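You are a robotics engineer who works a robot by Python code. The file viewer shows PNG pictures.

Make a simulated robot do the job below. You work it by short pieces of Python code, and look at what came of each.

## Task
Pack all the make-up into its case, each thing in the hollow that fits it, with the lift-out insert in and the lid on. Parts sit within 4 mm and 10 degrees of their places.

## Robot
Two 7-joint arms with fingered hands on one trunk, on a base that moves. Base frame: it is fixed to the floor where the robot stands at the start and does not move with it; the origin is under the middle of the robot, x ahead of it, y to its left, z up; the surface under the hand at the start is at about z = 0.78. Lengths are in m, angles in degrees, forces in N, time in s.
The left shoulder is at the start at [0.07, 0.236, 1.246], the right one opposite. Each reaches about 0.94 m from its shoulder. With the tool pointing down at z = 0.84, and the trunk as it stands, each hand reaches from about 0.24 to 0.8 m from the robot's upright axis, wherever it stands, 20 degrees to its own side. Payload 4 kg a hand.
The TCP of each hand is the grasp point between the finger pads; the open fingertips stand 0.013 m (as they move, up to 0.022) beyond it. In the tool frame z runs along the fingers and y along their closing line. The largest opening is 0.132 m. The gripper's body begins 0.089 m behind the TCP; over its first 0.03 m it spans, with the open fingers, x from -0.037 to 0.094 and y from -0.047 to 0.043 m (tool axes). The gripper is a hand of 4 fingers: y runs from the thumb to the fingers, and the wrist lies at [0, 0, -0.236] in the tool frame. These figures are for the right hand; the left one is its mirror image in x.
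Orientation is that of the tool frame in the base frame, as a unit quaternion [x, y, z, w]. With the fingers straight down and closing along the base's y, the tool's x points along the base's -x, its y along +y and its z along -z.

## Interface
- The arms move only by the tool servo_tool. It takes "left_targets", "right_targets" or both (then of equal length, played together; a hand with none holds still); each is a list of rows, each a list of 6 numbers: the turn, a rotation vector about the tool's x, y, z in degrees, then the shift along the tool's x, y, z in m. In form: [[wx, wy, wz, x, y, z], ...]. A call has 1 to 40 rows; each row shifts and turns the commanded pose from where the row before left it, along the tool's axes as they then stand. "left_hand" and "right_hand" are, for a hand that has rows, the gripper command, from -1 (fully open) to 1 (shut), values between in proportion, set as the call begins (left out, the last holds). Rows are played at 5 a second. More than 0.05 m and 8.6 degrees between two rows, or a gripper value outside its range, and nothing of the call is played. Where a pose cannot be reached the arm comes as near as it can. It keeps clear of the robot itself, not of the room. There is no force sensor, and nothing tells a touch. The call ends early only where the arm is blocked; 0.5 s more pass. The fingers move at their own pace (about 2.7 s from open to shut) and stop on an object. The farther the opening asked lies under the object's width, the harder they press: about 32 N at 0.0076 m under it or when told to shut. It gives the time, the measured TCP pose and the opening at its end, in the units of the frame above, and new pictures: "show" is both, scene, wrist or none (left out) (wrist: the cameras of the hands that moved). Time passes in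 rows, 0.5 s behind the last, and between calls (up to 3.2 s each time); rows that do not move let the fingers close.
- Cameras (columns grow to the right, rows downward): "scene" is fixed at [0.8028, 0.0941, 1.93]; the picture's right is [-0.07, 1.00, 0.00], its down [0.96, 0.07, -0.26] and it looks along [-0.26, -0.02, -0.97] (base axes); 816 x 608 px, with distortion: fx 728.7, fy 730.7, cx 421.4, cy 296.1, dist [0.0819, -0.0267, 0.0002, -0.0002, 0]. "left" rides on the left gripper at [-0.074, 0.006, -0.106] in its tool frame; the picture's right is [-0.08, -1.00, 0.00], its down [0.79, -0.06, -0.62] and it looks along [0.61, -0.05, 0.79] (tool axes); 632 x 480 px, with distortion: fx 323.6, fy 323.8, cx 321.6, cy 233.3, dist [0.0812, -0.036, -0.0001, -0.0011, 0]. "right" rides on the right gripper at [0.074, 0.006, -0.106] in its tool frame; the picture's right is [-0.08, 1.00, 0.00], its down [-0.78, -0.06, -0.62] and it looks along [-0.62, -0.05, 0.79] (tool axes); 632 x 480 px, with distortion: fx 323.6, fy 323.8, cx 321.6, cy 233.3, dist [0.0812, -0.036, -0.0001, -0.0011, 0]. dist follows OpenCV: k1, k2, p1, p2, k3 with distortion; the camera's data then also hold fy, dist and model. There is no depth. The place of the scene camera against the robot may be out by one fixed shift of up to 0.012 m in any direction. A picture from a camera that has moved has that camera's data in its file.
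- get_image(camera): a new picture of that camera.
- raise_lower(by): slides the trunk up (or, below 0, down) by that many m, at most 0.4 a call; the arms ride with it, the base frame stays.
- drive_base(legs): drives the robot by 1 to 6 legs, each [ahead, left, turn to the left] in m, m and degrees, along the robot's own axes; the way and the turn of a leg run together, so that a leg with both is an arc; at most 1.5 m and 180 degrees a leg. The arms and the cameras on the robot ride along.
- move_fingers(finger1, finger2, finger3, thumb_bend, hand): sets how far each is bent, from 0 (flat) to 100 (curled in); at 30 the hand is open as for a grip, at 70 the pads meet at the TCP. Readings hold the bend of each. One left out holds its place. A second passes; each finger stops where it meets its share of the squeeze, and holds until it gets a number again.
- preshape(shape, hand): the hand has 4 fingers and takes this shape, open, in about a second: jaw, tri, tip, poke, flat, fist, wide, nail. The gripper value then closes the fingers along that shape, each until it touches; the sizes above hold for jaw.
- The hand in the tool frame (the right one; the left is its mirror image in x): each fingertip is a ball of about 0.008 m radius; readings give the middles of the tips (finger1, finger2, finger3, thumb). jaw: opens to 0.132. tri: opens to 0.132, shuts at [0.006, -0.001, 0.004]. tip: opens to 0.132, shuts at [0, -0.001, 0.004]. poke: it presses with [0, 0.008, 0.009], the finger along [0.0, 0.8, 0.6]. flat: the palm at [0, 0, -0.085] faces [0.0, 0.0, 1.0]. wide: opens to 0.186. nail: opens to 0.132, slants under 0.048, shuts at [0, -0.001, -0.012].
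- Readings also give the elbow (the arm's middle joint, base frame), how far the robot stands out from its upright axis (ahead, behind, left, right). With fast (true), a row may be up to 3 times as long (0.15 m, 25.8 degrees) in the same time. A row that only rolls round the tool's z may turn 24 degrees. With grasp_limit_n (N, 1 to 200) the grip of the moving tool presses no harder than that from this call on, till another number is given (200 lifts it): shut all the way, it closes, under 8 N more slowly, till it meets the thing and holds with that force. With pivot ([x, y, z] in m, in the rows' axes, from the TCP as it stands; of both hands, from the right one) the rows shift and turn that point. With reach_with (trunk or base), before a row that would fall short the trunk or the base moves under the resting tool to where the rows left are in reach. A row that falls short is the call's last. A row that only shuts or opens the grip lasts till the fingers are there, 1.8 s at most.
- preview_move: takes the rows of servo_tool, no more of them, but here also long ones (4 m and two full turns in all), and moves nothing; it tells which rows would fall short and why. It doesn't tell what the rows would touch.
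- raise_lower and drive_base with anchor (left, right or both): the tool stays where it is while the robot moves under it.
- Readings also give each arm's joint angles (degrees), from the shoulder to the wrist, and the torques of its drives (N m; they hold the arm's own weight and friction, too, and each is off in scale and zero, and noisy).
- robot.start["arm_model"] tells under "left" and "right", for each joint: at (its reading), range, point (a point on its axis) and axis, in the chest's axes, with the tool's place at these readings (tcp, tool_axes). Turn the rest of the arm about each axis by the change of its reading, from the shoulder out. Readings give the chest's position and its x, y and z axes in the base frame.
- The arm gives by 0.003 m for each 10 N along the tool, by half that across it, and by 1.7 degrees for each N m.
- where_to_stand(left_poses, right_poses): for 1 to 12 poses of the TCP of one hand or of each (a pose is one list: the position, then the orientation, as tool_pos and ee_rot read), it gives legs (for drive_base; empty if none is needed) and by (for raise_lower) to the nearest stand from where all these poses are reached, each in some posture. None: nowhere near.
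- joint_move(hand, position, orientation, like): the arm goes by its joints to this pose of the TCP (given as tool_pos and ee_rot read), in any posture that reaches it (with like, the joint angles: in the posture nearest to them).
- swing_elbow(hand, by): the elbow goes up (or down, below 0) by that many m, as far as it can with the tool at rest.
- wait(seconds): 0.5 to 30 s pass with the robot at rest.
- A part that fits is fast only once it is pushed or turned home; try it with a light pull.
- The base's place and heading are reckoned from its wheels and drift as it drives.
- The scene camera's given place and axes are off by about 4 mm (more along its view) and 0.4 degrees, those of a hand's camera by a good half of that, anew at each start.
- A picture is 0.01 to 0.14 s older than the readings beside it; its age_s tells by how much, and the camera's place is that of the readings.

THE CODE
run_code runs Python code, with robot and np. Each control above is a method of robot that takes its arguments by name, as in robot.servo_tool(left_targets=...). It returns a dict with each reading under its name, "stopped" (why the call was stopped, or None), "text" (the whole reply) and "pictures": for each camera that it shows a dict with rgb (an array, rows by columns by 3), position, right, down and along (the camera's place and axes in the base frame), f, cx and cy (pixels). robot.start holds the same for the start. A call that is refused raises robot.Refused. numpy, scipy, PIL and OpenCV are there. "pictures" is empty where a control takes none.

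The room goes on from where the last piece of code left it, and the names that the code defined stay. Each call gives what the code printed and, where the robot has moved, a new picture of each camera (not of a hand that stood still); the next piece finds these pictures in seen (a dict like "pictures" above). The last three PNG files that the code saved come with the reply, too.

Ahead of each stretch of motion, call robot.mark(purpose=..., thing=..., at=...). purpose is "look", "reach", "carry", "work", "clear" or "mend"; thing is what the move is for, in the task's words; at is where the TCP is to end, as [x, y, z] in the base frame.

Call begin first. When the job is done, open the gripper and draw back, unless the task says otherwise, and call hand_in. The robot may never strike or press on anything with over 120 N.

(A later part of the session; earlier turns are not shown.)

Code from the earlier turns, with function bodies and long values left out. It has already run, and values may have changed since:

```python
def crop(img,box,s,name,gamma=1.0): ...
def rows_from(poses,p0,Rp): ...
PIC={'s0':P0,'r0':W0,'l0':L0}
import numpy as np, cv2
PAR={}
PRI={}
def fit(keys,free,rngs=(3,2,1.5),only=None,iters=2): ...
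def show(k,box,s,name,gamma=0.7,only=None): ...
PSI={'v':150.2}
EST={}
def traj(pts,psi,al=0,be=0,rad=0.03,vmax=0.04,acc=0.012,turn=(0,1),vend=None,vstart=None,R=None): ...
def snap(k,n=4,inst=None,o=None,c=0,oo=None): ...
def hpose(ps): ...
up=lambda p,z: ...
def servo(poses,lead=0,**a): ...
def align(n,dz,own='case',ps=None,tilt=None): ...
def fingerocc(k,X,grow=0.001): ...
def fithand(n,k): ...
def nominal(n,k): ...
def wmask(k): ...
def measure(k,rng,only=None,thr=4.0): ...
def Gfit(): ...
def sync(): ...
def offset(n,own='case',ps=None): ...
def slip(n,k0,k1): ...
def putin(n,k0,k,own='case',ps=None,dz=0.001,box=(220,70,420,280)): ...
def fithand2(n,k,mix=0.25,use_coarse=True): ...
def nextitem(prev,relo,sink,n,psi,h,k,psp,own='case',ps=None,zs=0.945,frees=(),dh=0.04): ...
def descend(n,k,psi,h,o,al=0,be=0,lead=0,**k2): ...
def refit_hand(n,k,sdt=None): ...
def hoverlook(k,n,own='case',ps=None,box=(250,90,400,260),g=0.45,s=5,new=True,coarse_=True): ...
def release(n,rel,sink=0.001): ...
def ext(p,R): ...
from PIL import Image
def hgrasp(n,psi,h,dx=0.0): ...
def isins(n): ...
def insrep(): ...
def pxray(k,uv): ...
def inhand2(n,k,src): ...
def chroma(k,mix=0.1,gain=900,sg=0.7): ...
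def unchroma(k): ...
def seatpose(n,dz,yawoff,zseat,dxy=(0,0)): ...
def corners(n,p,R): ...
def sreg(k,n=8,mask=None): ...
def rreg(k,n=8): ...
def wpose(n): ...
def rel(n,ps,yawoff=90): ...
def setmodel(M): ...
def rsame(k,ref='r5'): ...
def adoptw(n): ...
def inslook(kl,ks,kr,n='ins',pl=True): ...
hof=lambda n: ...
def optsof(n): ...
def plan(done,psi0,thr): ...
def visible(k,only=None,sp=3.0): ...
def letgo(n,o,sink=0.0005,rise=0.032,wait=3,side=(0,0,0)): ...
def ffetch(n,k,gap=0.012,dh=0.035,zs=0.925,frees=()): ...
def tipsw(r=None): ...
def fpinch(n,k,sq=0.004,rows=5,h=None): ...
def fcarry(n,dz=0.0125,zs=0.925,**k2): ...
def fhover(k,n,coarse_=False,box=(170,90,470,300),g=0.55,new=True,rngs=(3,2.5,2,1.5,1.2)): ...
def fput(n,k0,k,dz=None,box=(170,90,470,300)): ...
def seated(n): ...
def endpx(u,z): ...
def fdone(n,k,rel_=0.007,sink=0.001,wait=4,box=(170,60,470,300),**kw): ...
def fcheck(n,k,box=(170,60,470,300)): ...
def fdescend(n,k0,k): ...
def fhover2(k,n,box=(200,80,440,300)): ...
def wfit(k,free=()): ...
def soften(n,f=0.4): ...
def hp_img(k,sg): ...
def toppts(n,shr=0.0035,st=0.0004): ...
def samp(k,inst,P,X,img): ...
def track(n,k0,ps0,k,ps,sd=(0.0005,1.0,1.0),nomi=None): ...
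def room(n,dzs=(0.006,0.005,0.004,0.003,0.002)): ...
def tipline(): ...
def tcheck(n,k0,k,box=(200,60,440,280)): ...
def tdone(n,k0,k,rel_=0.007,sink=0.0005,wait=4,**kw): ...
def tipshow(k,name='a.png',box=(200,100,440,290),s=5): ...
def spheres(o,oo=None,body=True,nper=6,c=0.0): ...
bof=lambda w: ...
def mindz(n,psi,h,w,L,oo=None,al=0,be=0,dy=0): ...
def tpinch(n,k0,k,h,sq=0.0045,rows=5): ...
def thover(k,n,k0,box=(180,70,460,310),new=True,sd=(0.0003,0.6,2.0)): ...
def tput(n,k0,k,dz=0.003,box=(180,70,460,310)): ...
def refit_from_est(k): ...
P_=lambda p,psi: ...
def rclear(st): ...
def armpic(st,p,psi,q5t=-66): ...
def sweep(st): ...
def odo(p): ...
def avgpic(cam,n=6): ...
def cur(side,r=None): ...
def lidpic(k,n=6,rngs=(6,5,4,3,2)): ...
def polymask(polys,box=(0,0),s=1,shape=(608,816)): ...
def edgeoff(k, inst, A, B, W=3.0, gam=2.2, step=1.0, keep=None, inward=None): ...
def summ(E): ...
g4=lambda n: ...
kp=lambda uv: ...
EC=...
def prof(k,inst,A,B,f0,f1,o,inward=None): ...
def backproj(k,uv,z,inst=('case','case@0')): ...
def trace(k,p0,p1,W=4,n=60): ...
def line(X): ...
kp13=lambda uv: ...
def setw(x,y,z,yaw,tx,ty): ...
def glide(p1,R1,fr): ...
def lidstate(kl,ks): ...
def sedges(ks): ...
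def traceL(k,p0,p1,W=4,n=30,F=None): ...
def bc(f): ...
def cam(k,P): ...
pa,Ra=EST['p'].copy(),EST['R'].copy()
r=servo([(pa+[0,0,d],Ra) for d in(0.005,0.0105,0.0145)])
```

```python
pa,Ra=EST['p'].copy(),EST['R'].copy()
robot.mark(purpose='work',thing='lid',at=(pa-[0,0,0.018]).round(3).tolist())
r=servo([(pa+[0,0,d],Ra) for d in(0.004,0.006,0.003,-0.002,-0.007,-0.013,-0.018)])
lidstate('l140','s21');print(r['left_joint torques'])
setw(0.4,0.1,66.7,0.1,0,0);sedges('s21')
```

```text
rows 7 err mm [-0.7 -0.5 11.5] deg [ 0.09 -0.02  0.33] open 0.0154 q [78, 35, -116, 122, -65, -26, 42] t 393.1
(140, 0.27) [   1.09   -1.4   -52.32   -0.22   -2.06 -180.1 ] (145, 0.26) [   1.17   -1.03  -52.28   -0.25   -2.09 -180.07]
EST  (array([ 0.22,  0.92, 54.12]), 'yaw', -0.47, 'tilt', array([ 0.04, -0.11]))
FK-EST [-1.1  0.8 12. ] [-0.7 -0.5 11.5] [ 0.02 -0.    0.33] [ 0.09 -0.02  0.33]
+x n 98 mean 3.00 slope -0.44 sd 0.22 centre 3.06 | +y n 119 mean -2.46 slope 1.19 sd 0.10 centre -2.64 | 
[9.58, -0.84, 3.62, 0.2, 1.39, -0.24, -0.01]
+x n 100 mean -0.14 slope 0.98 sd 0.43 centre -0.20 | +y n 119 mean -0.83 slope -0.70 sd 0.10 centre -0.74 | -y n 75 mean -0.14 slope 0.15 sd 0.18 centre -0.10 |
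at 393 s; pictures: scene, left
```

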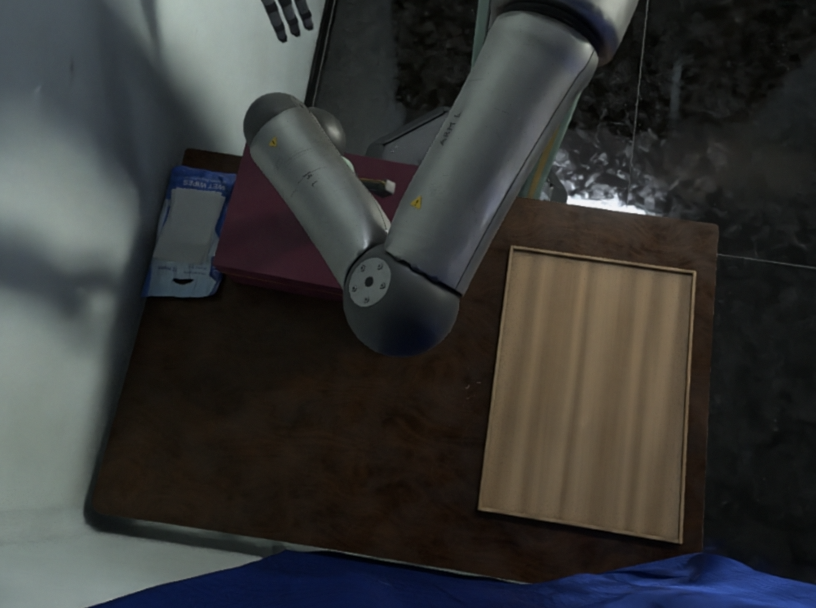

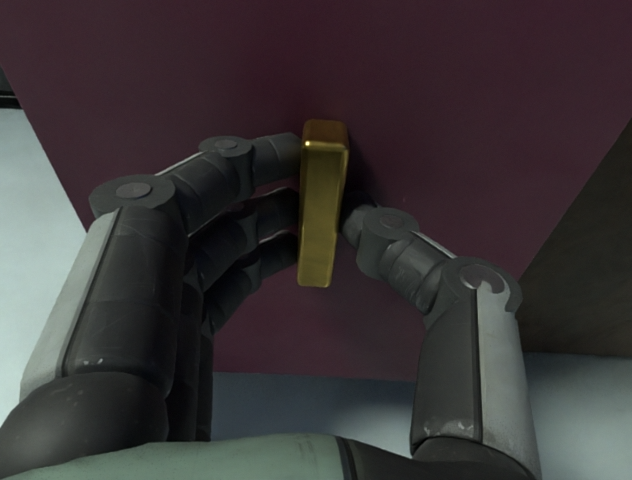

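```python
pa,Ra=EST['p'].copy(),EST['R'].copy();pe=np.array([0.50,0.16,0.97])
robot.mark(purpose='clear',thing='lid',at=pe.tolist())
r=servo([(pa+[0,0,d],Ra) for d in(0.007,0.012)])
pb=EST['p'].copy()
poses,rows=traj([up(pb,0.965),pe],83.0,rad=0.035,vmax=0.04,acc=0.009,turn=(0.04,0))
t=robot.preview_move(left_targets=[[0.]*6]*3+rows)['text'];print(t,np.array([p for p,R in poses]).round(3).T)
if t.startswith('every row'):
    r=servo(poses,3,left_hand=-1.0);PSI['v']=83.0
    snap('l141',n=10);sreg('s22',n=24)
    for kk in('l141','s22'):PIC[kk]['inst']=[('tray','tray@0'),('case','case@0'),('lid','lid@w')]
    show('l141',(0,0,632,480),2,'a.png');show('s22',(200,110,470,340),5,'b.png');crop(PIC['l141']['rgb'],(0,0,632,480),2,'c.png',0.55)
```

```text
rows 2 err mm [-1.1 -0.1  0.8] deg [0.18 0.21 0.25] open 0.0147 q [79, 36, -115, 123, -65, -26, 43] t 393.8
left hand would fall short: row 11, 12, 13, 14, 16 (row 11: joint 4 at its end (1 is at the shoulder); short by 0.036 m and 0.0 degrees; the last pose is in reach with the trunk moved by 0.05 m; with reach_with the robot looks for a place from which the rows are in reach)
left fingertips at the last pose, as now bent (base frame): [[0.488, 0.181, 0.965], [0.485, 0.158, 0.965], [0.482, 0.135, 0.964], [0.514, 0.154, 0.966]] [[ 0.414  0.414  0.414  0.418  0.429  0.442  0.455  0.467  0.479  0.488  0.495  0.499  0.5  ]
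 [-0.078 -0.078 -0.078 -0.066 -0.035  0.     0.035  0.07   0.102  0.127  0.146  0.156  0.16 ]
 [ 0.906  0.918  0.937  0.96   0.966  0.967  0.967  0.968  0.969  0.969  0.97   0.97   0.97 ]]
at 394 s; pictures: scene
```

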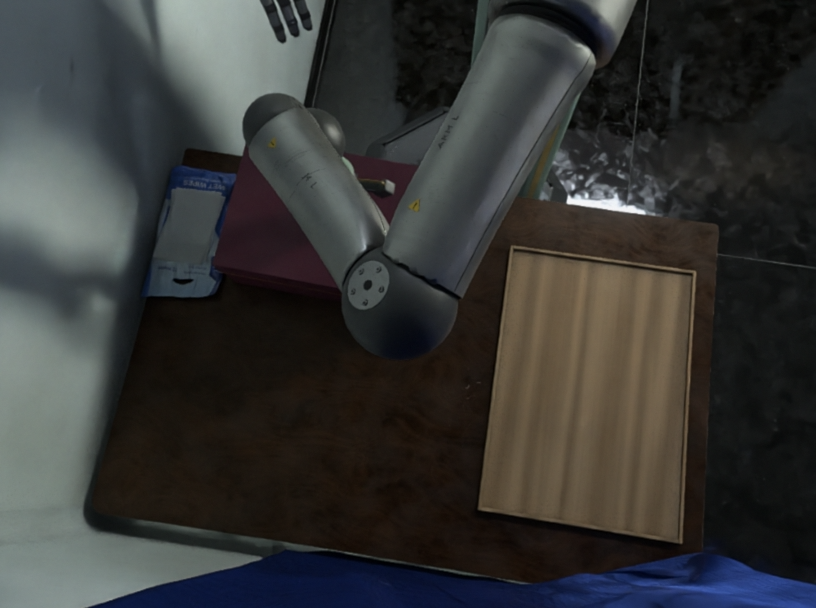

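```python
for pe,pz in(([0.62,0.08,0.95],55),([0.62,0.10,0.95],60),([0.60,0.06,0.95],60),([0.65,0.12,0.95],55),([0.58,0.12,0.94],70)):
    poses,rows=traj([up(pb,0.955),np.array(pe)],pz,rad=0.03,vmax=0.04,acc=0.009,turn=(0.05,0))
    t=robot.preview_move(left_targets=rows)['text'];print(pe,pz,len(rows),t.split('\n')[0][:200])
```

```text
[0.62, 0.08, 0.95] 55 12 every row is in reach
[0.62, 0.1, 0.95] 60 13 every row is in reach
[0.6, 0.06, 0.95] 60 12 every row is in reach
[0.65, 0.12, 0.95] 55 14 every row is in reach
[0.58, 0.12, 0.94] 70 12 every row is in reach
at 394 s; pictures: scene
```

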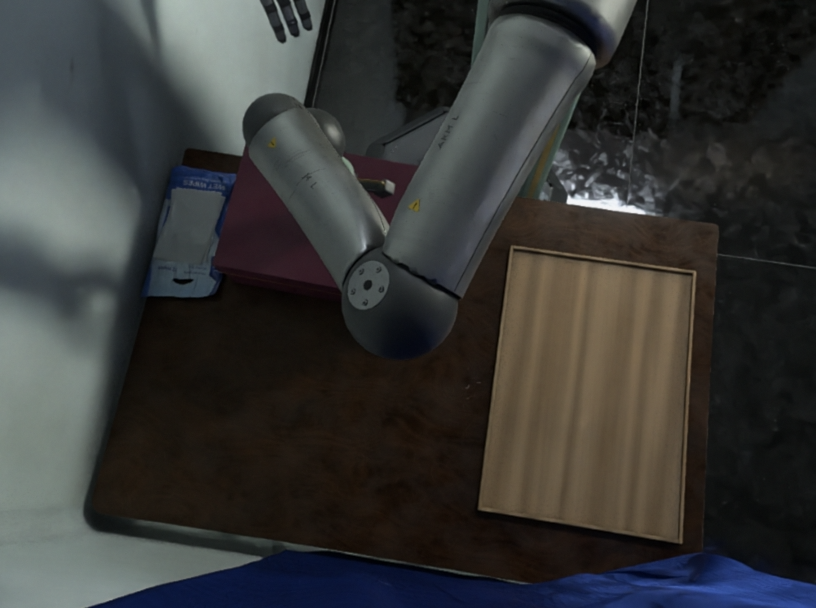

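```python
pe=np.array([0.62,0.11,0.955]);Rb=EST['R'].copy()
robot.mark(purpose='clear',thing='lid',at=pe.tolist())
poses,rows=traj([up(pb,0.958),pe],52.0,rad=0.025,vmax=0.04,acc=0.008,turn=(0.05,0))
poses=[(pb,Rb),(pb+[0,0,0.0005],Rb),(pb+[0,0,0.0012],Rb)]+poses
t=robot.preview_move(left_targets=rows_from(poses,EST['p'],EST['R']))['text'];print(t,np.array([p for p,R in poses]).round(3).T)
if t.startswith('every row'):
    r=servo(poses,0,left_hand=-1.0);PSI['v']=52.0
    snap('l141',n=10);sreg('s22',n=24)
    for kk in('l141','s22'):PIC[kk]['inst']=[('tray','tray@0'),('case','case@0'),('lid','lid@w')]
    show('l141',(0,0,632,480),2,'a.png');show('s22',(200,110,470,340),5,'b.png');crop(PIC['l141']['rgb'],(0,0,632,480),2,'c.png',0.55)
```

```text
every row is in reach
left fingertips at the last pose, as now bent (base frame): [[0.622, 0.133, 0.95], [0.608, 0.115, 0.95], [0.594, 0.097, 0.949], [0.631, 0.097, 0.951]] [[ 0.414  0.414  0.414  0.414  0.414  0.414  0.422  0.445  0.472  0.5    0.528  0.555  0.578  0.597  0.61   0.617  0.62 ]
 [-0.078 -0.078 -0.078 -0.078 -0.078 -0.078 -0.071 -0.05  -0.025  0.     0.026  0.051  0.072  0.089  0.101  0.108  0.11 ]
 [ 0.903  0.903  0.904  0.906  0.917  0.934  0.955  0.958  0.957  0.957  0.956  0.956  0.956  0.955  0.955  0.955  0.955]]
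rows 17 err mm [-2.4  2.  -1.6] deg [-0.05  0.36  0.27] open 0.1319 q [89, 90, -117, 127, -67, -16, -38] t 400.3
at 400 s; pictures: scene, left, a.png, b.png, c.png
```

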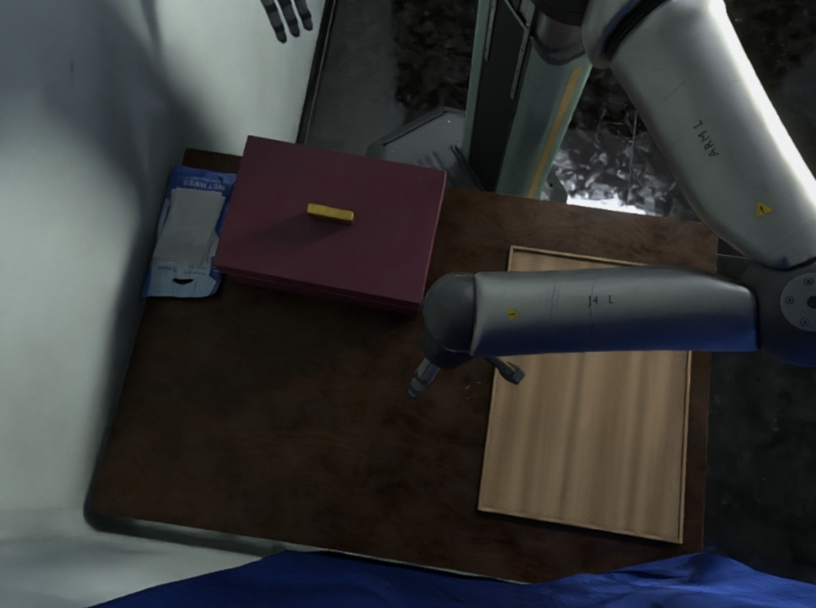

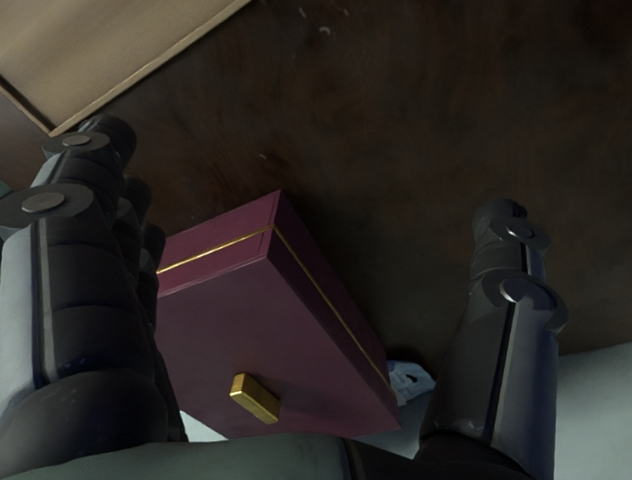

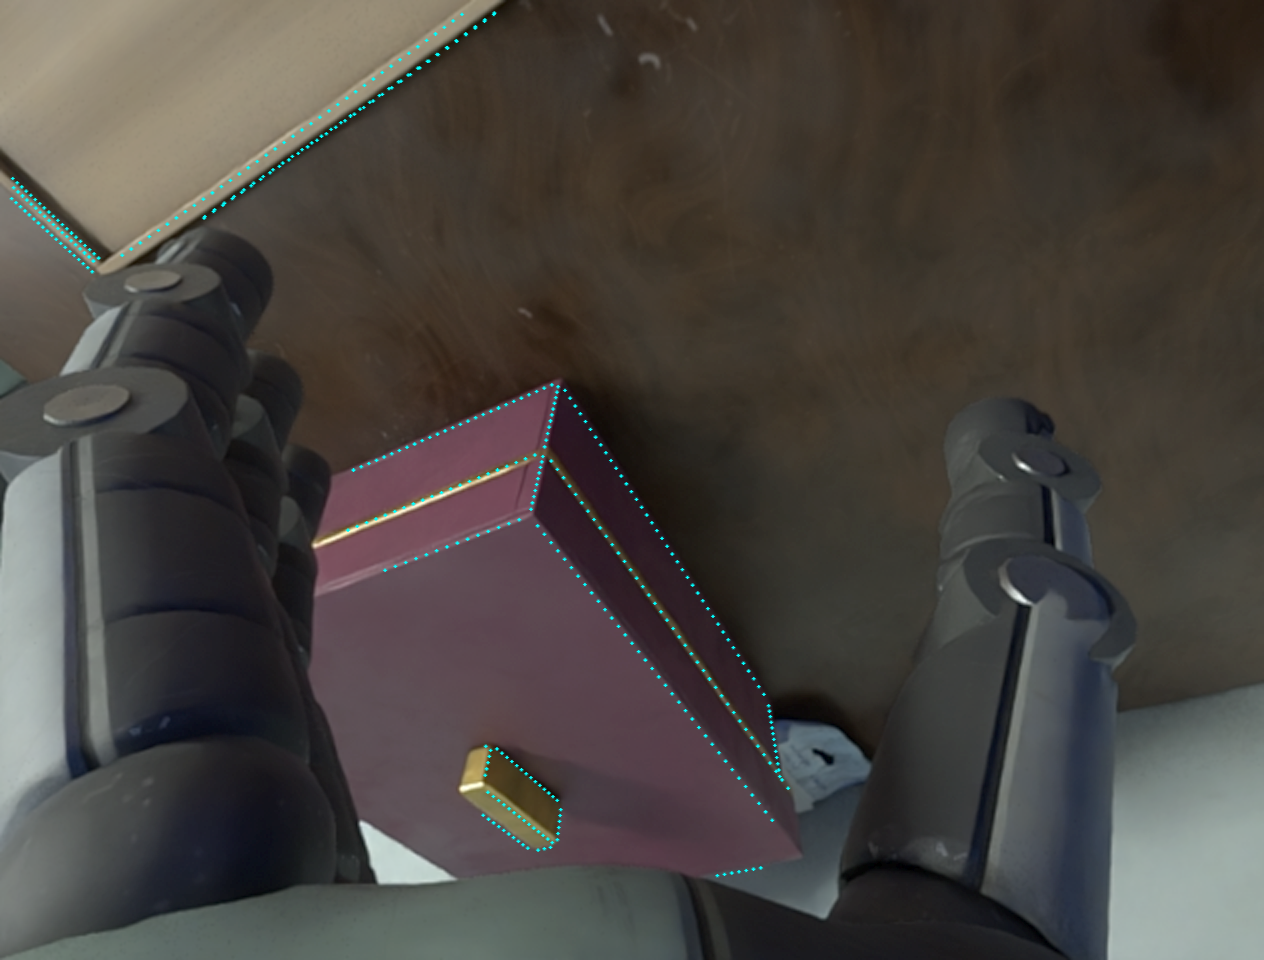

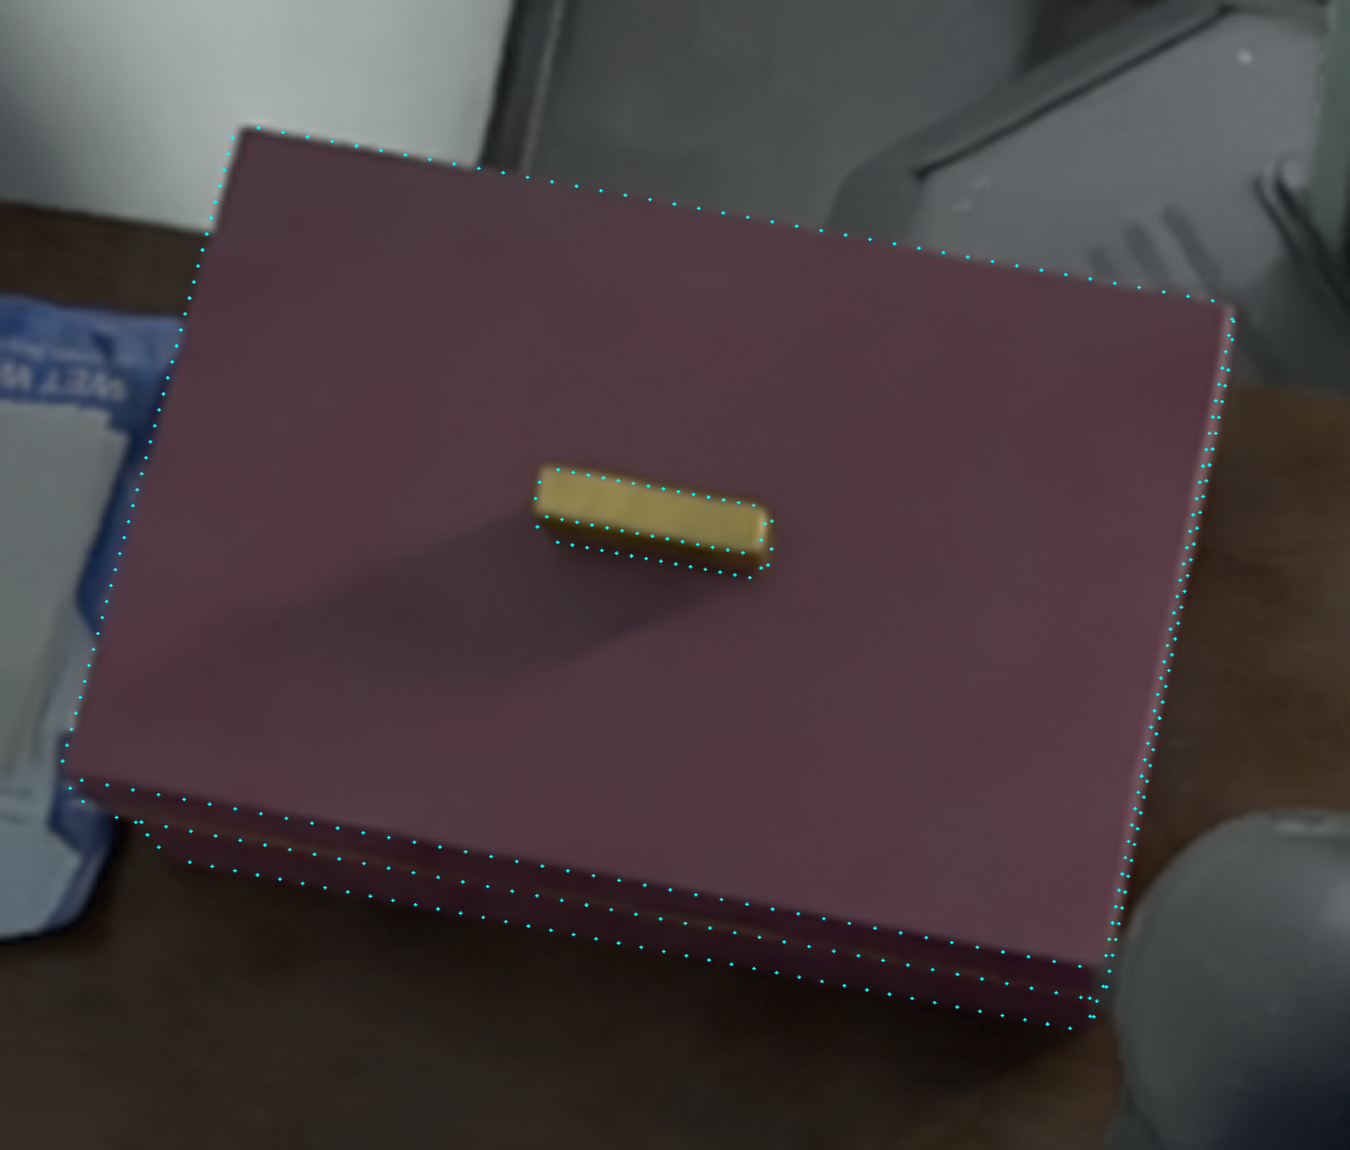

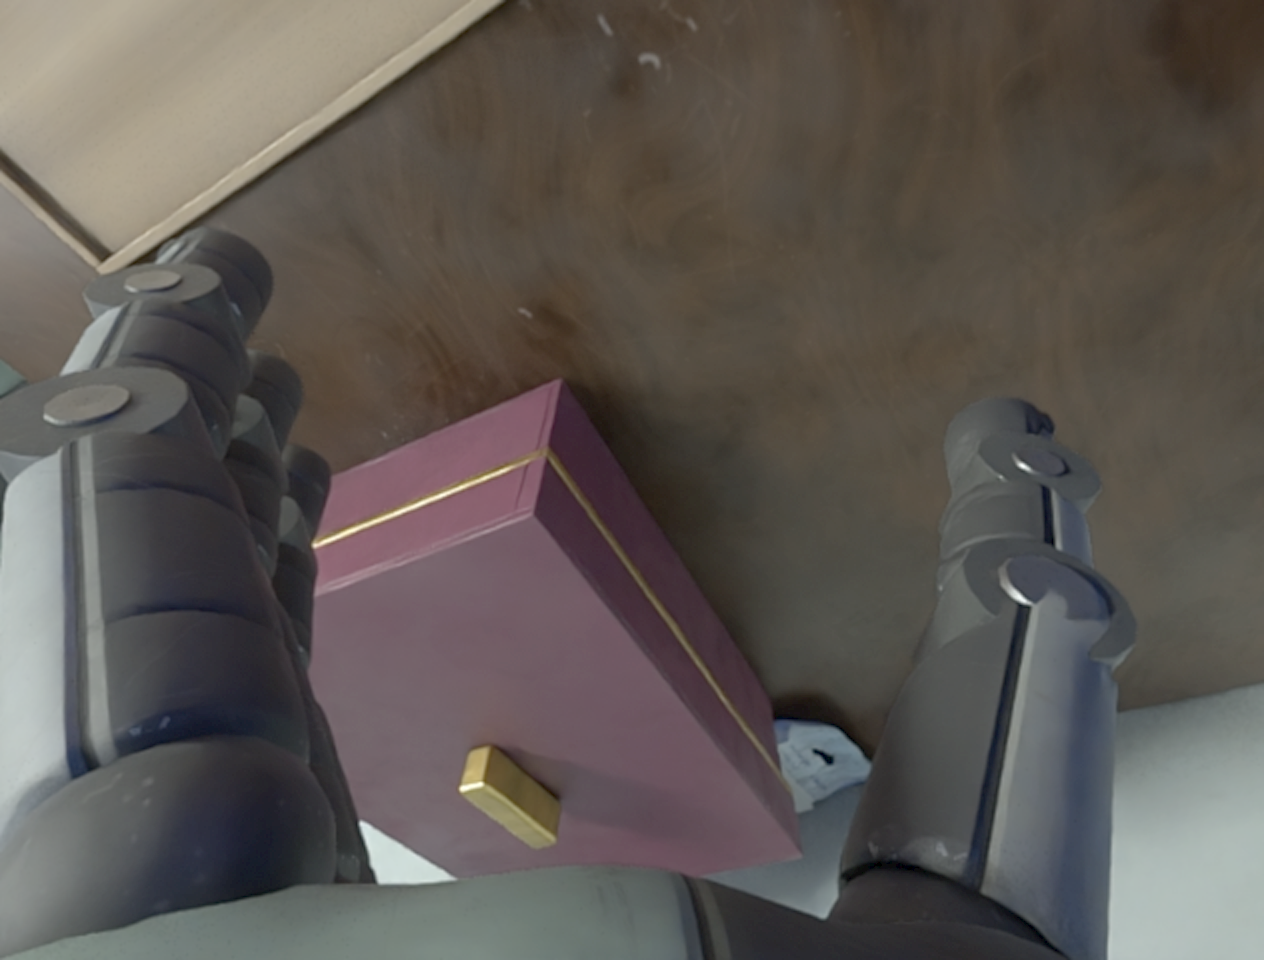

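```python
for s_,sd in zip('xyzabc',[0.002,0.002,0.002,0.3,0.3,0.3]):PRI['l141.'+s_]=(0,sd)
for s_ in 'ab':PRI['lid@w.'+s_]=(0,3)
PRI['lid@w.z']=(PAR['lid@w.z'],0.01)
print(fit(['l141'],lambda m:m.startswith('l141.'),rngs=(4,3,2))[1:],hpose('l141'))
print(fit(['l141','s22'],lambda m:m.startswith(('l141.','lid@w')),rngs=(2,1.5,1.2,1.2))[1:],hpose('l141'),rel('lid','lid@w',-90))
for e in('farbot',):print(e,summ(edgeoff('s22',('case','case@0'),*EC[e],gam=1.0,W=1.25)))
show('l141',(140,170,430,450),4,'a.png')
Image.fromarray((255*(np.hstack([PIC['s1']['rgb'],PIC['s22']['rgb']])/255.)**0.6).astype(np.uint8)).save('b.png')
```

```text
(386, 0.25) [-2.05 -1.85  2.38  0.51 -0.06  0.12]
(1070, 0.24) [-1.82  1.23  2.22  0.04 -0.03  0.08] (array([ 0.19,  0.12, 65.78]), 'yaw', -0.21, 'tilt', array([-0.5 , -0.57]))
farbot n 179 mean -0.04 slope -0.56 sd 0.12
at 400 s; pictures: a.png, b.png
```

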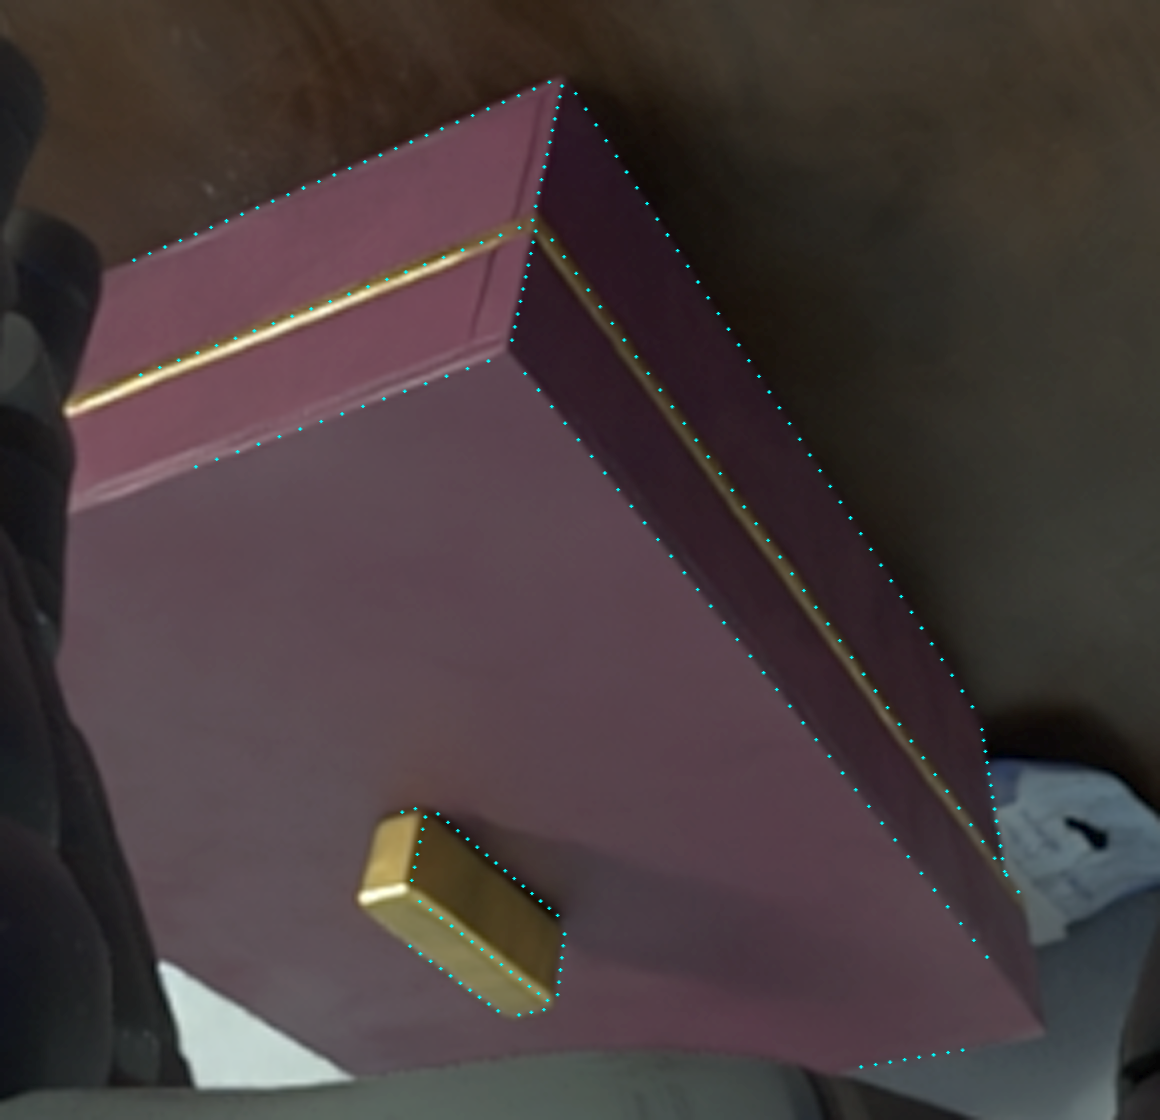

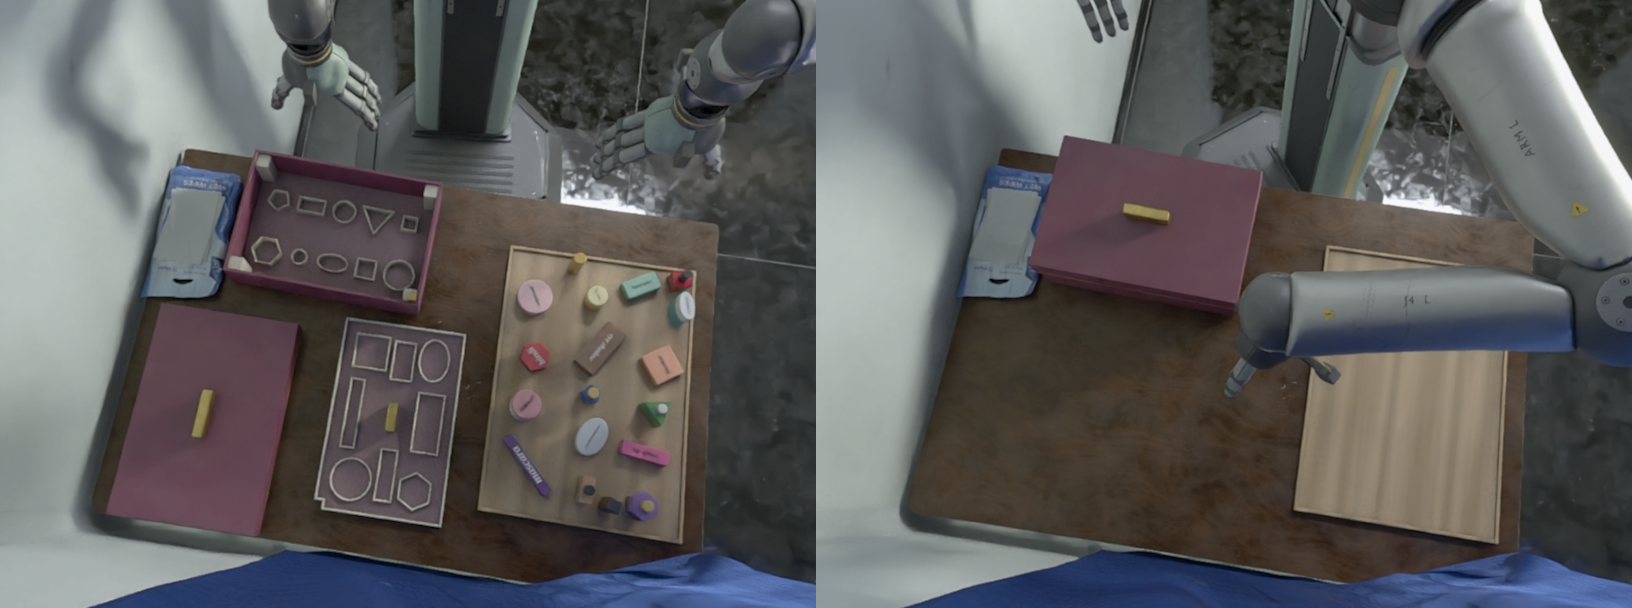

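Request:
hand_in()

```text
Handed in.
```

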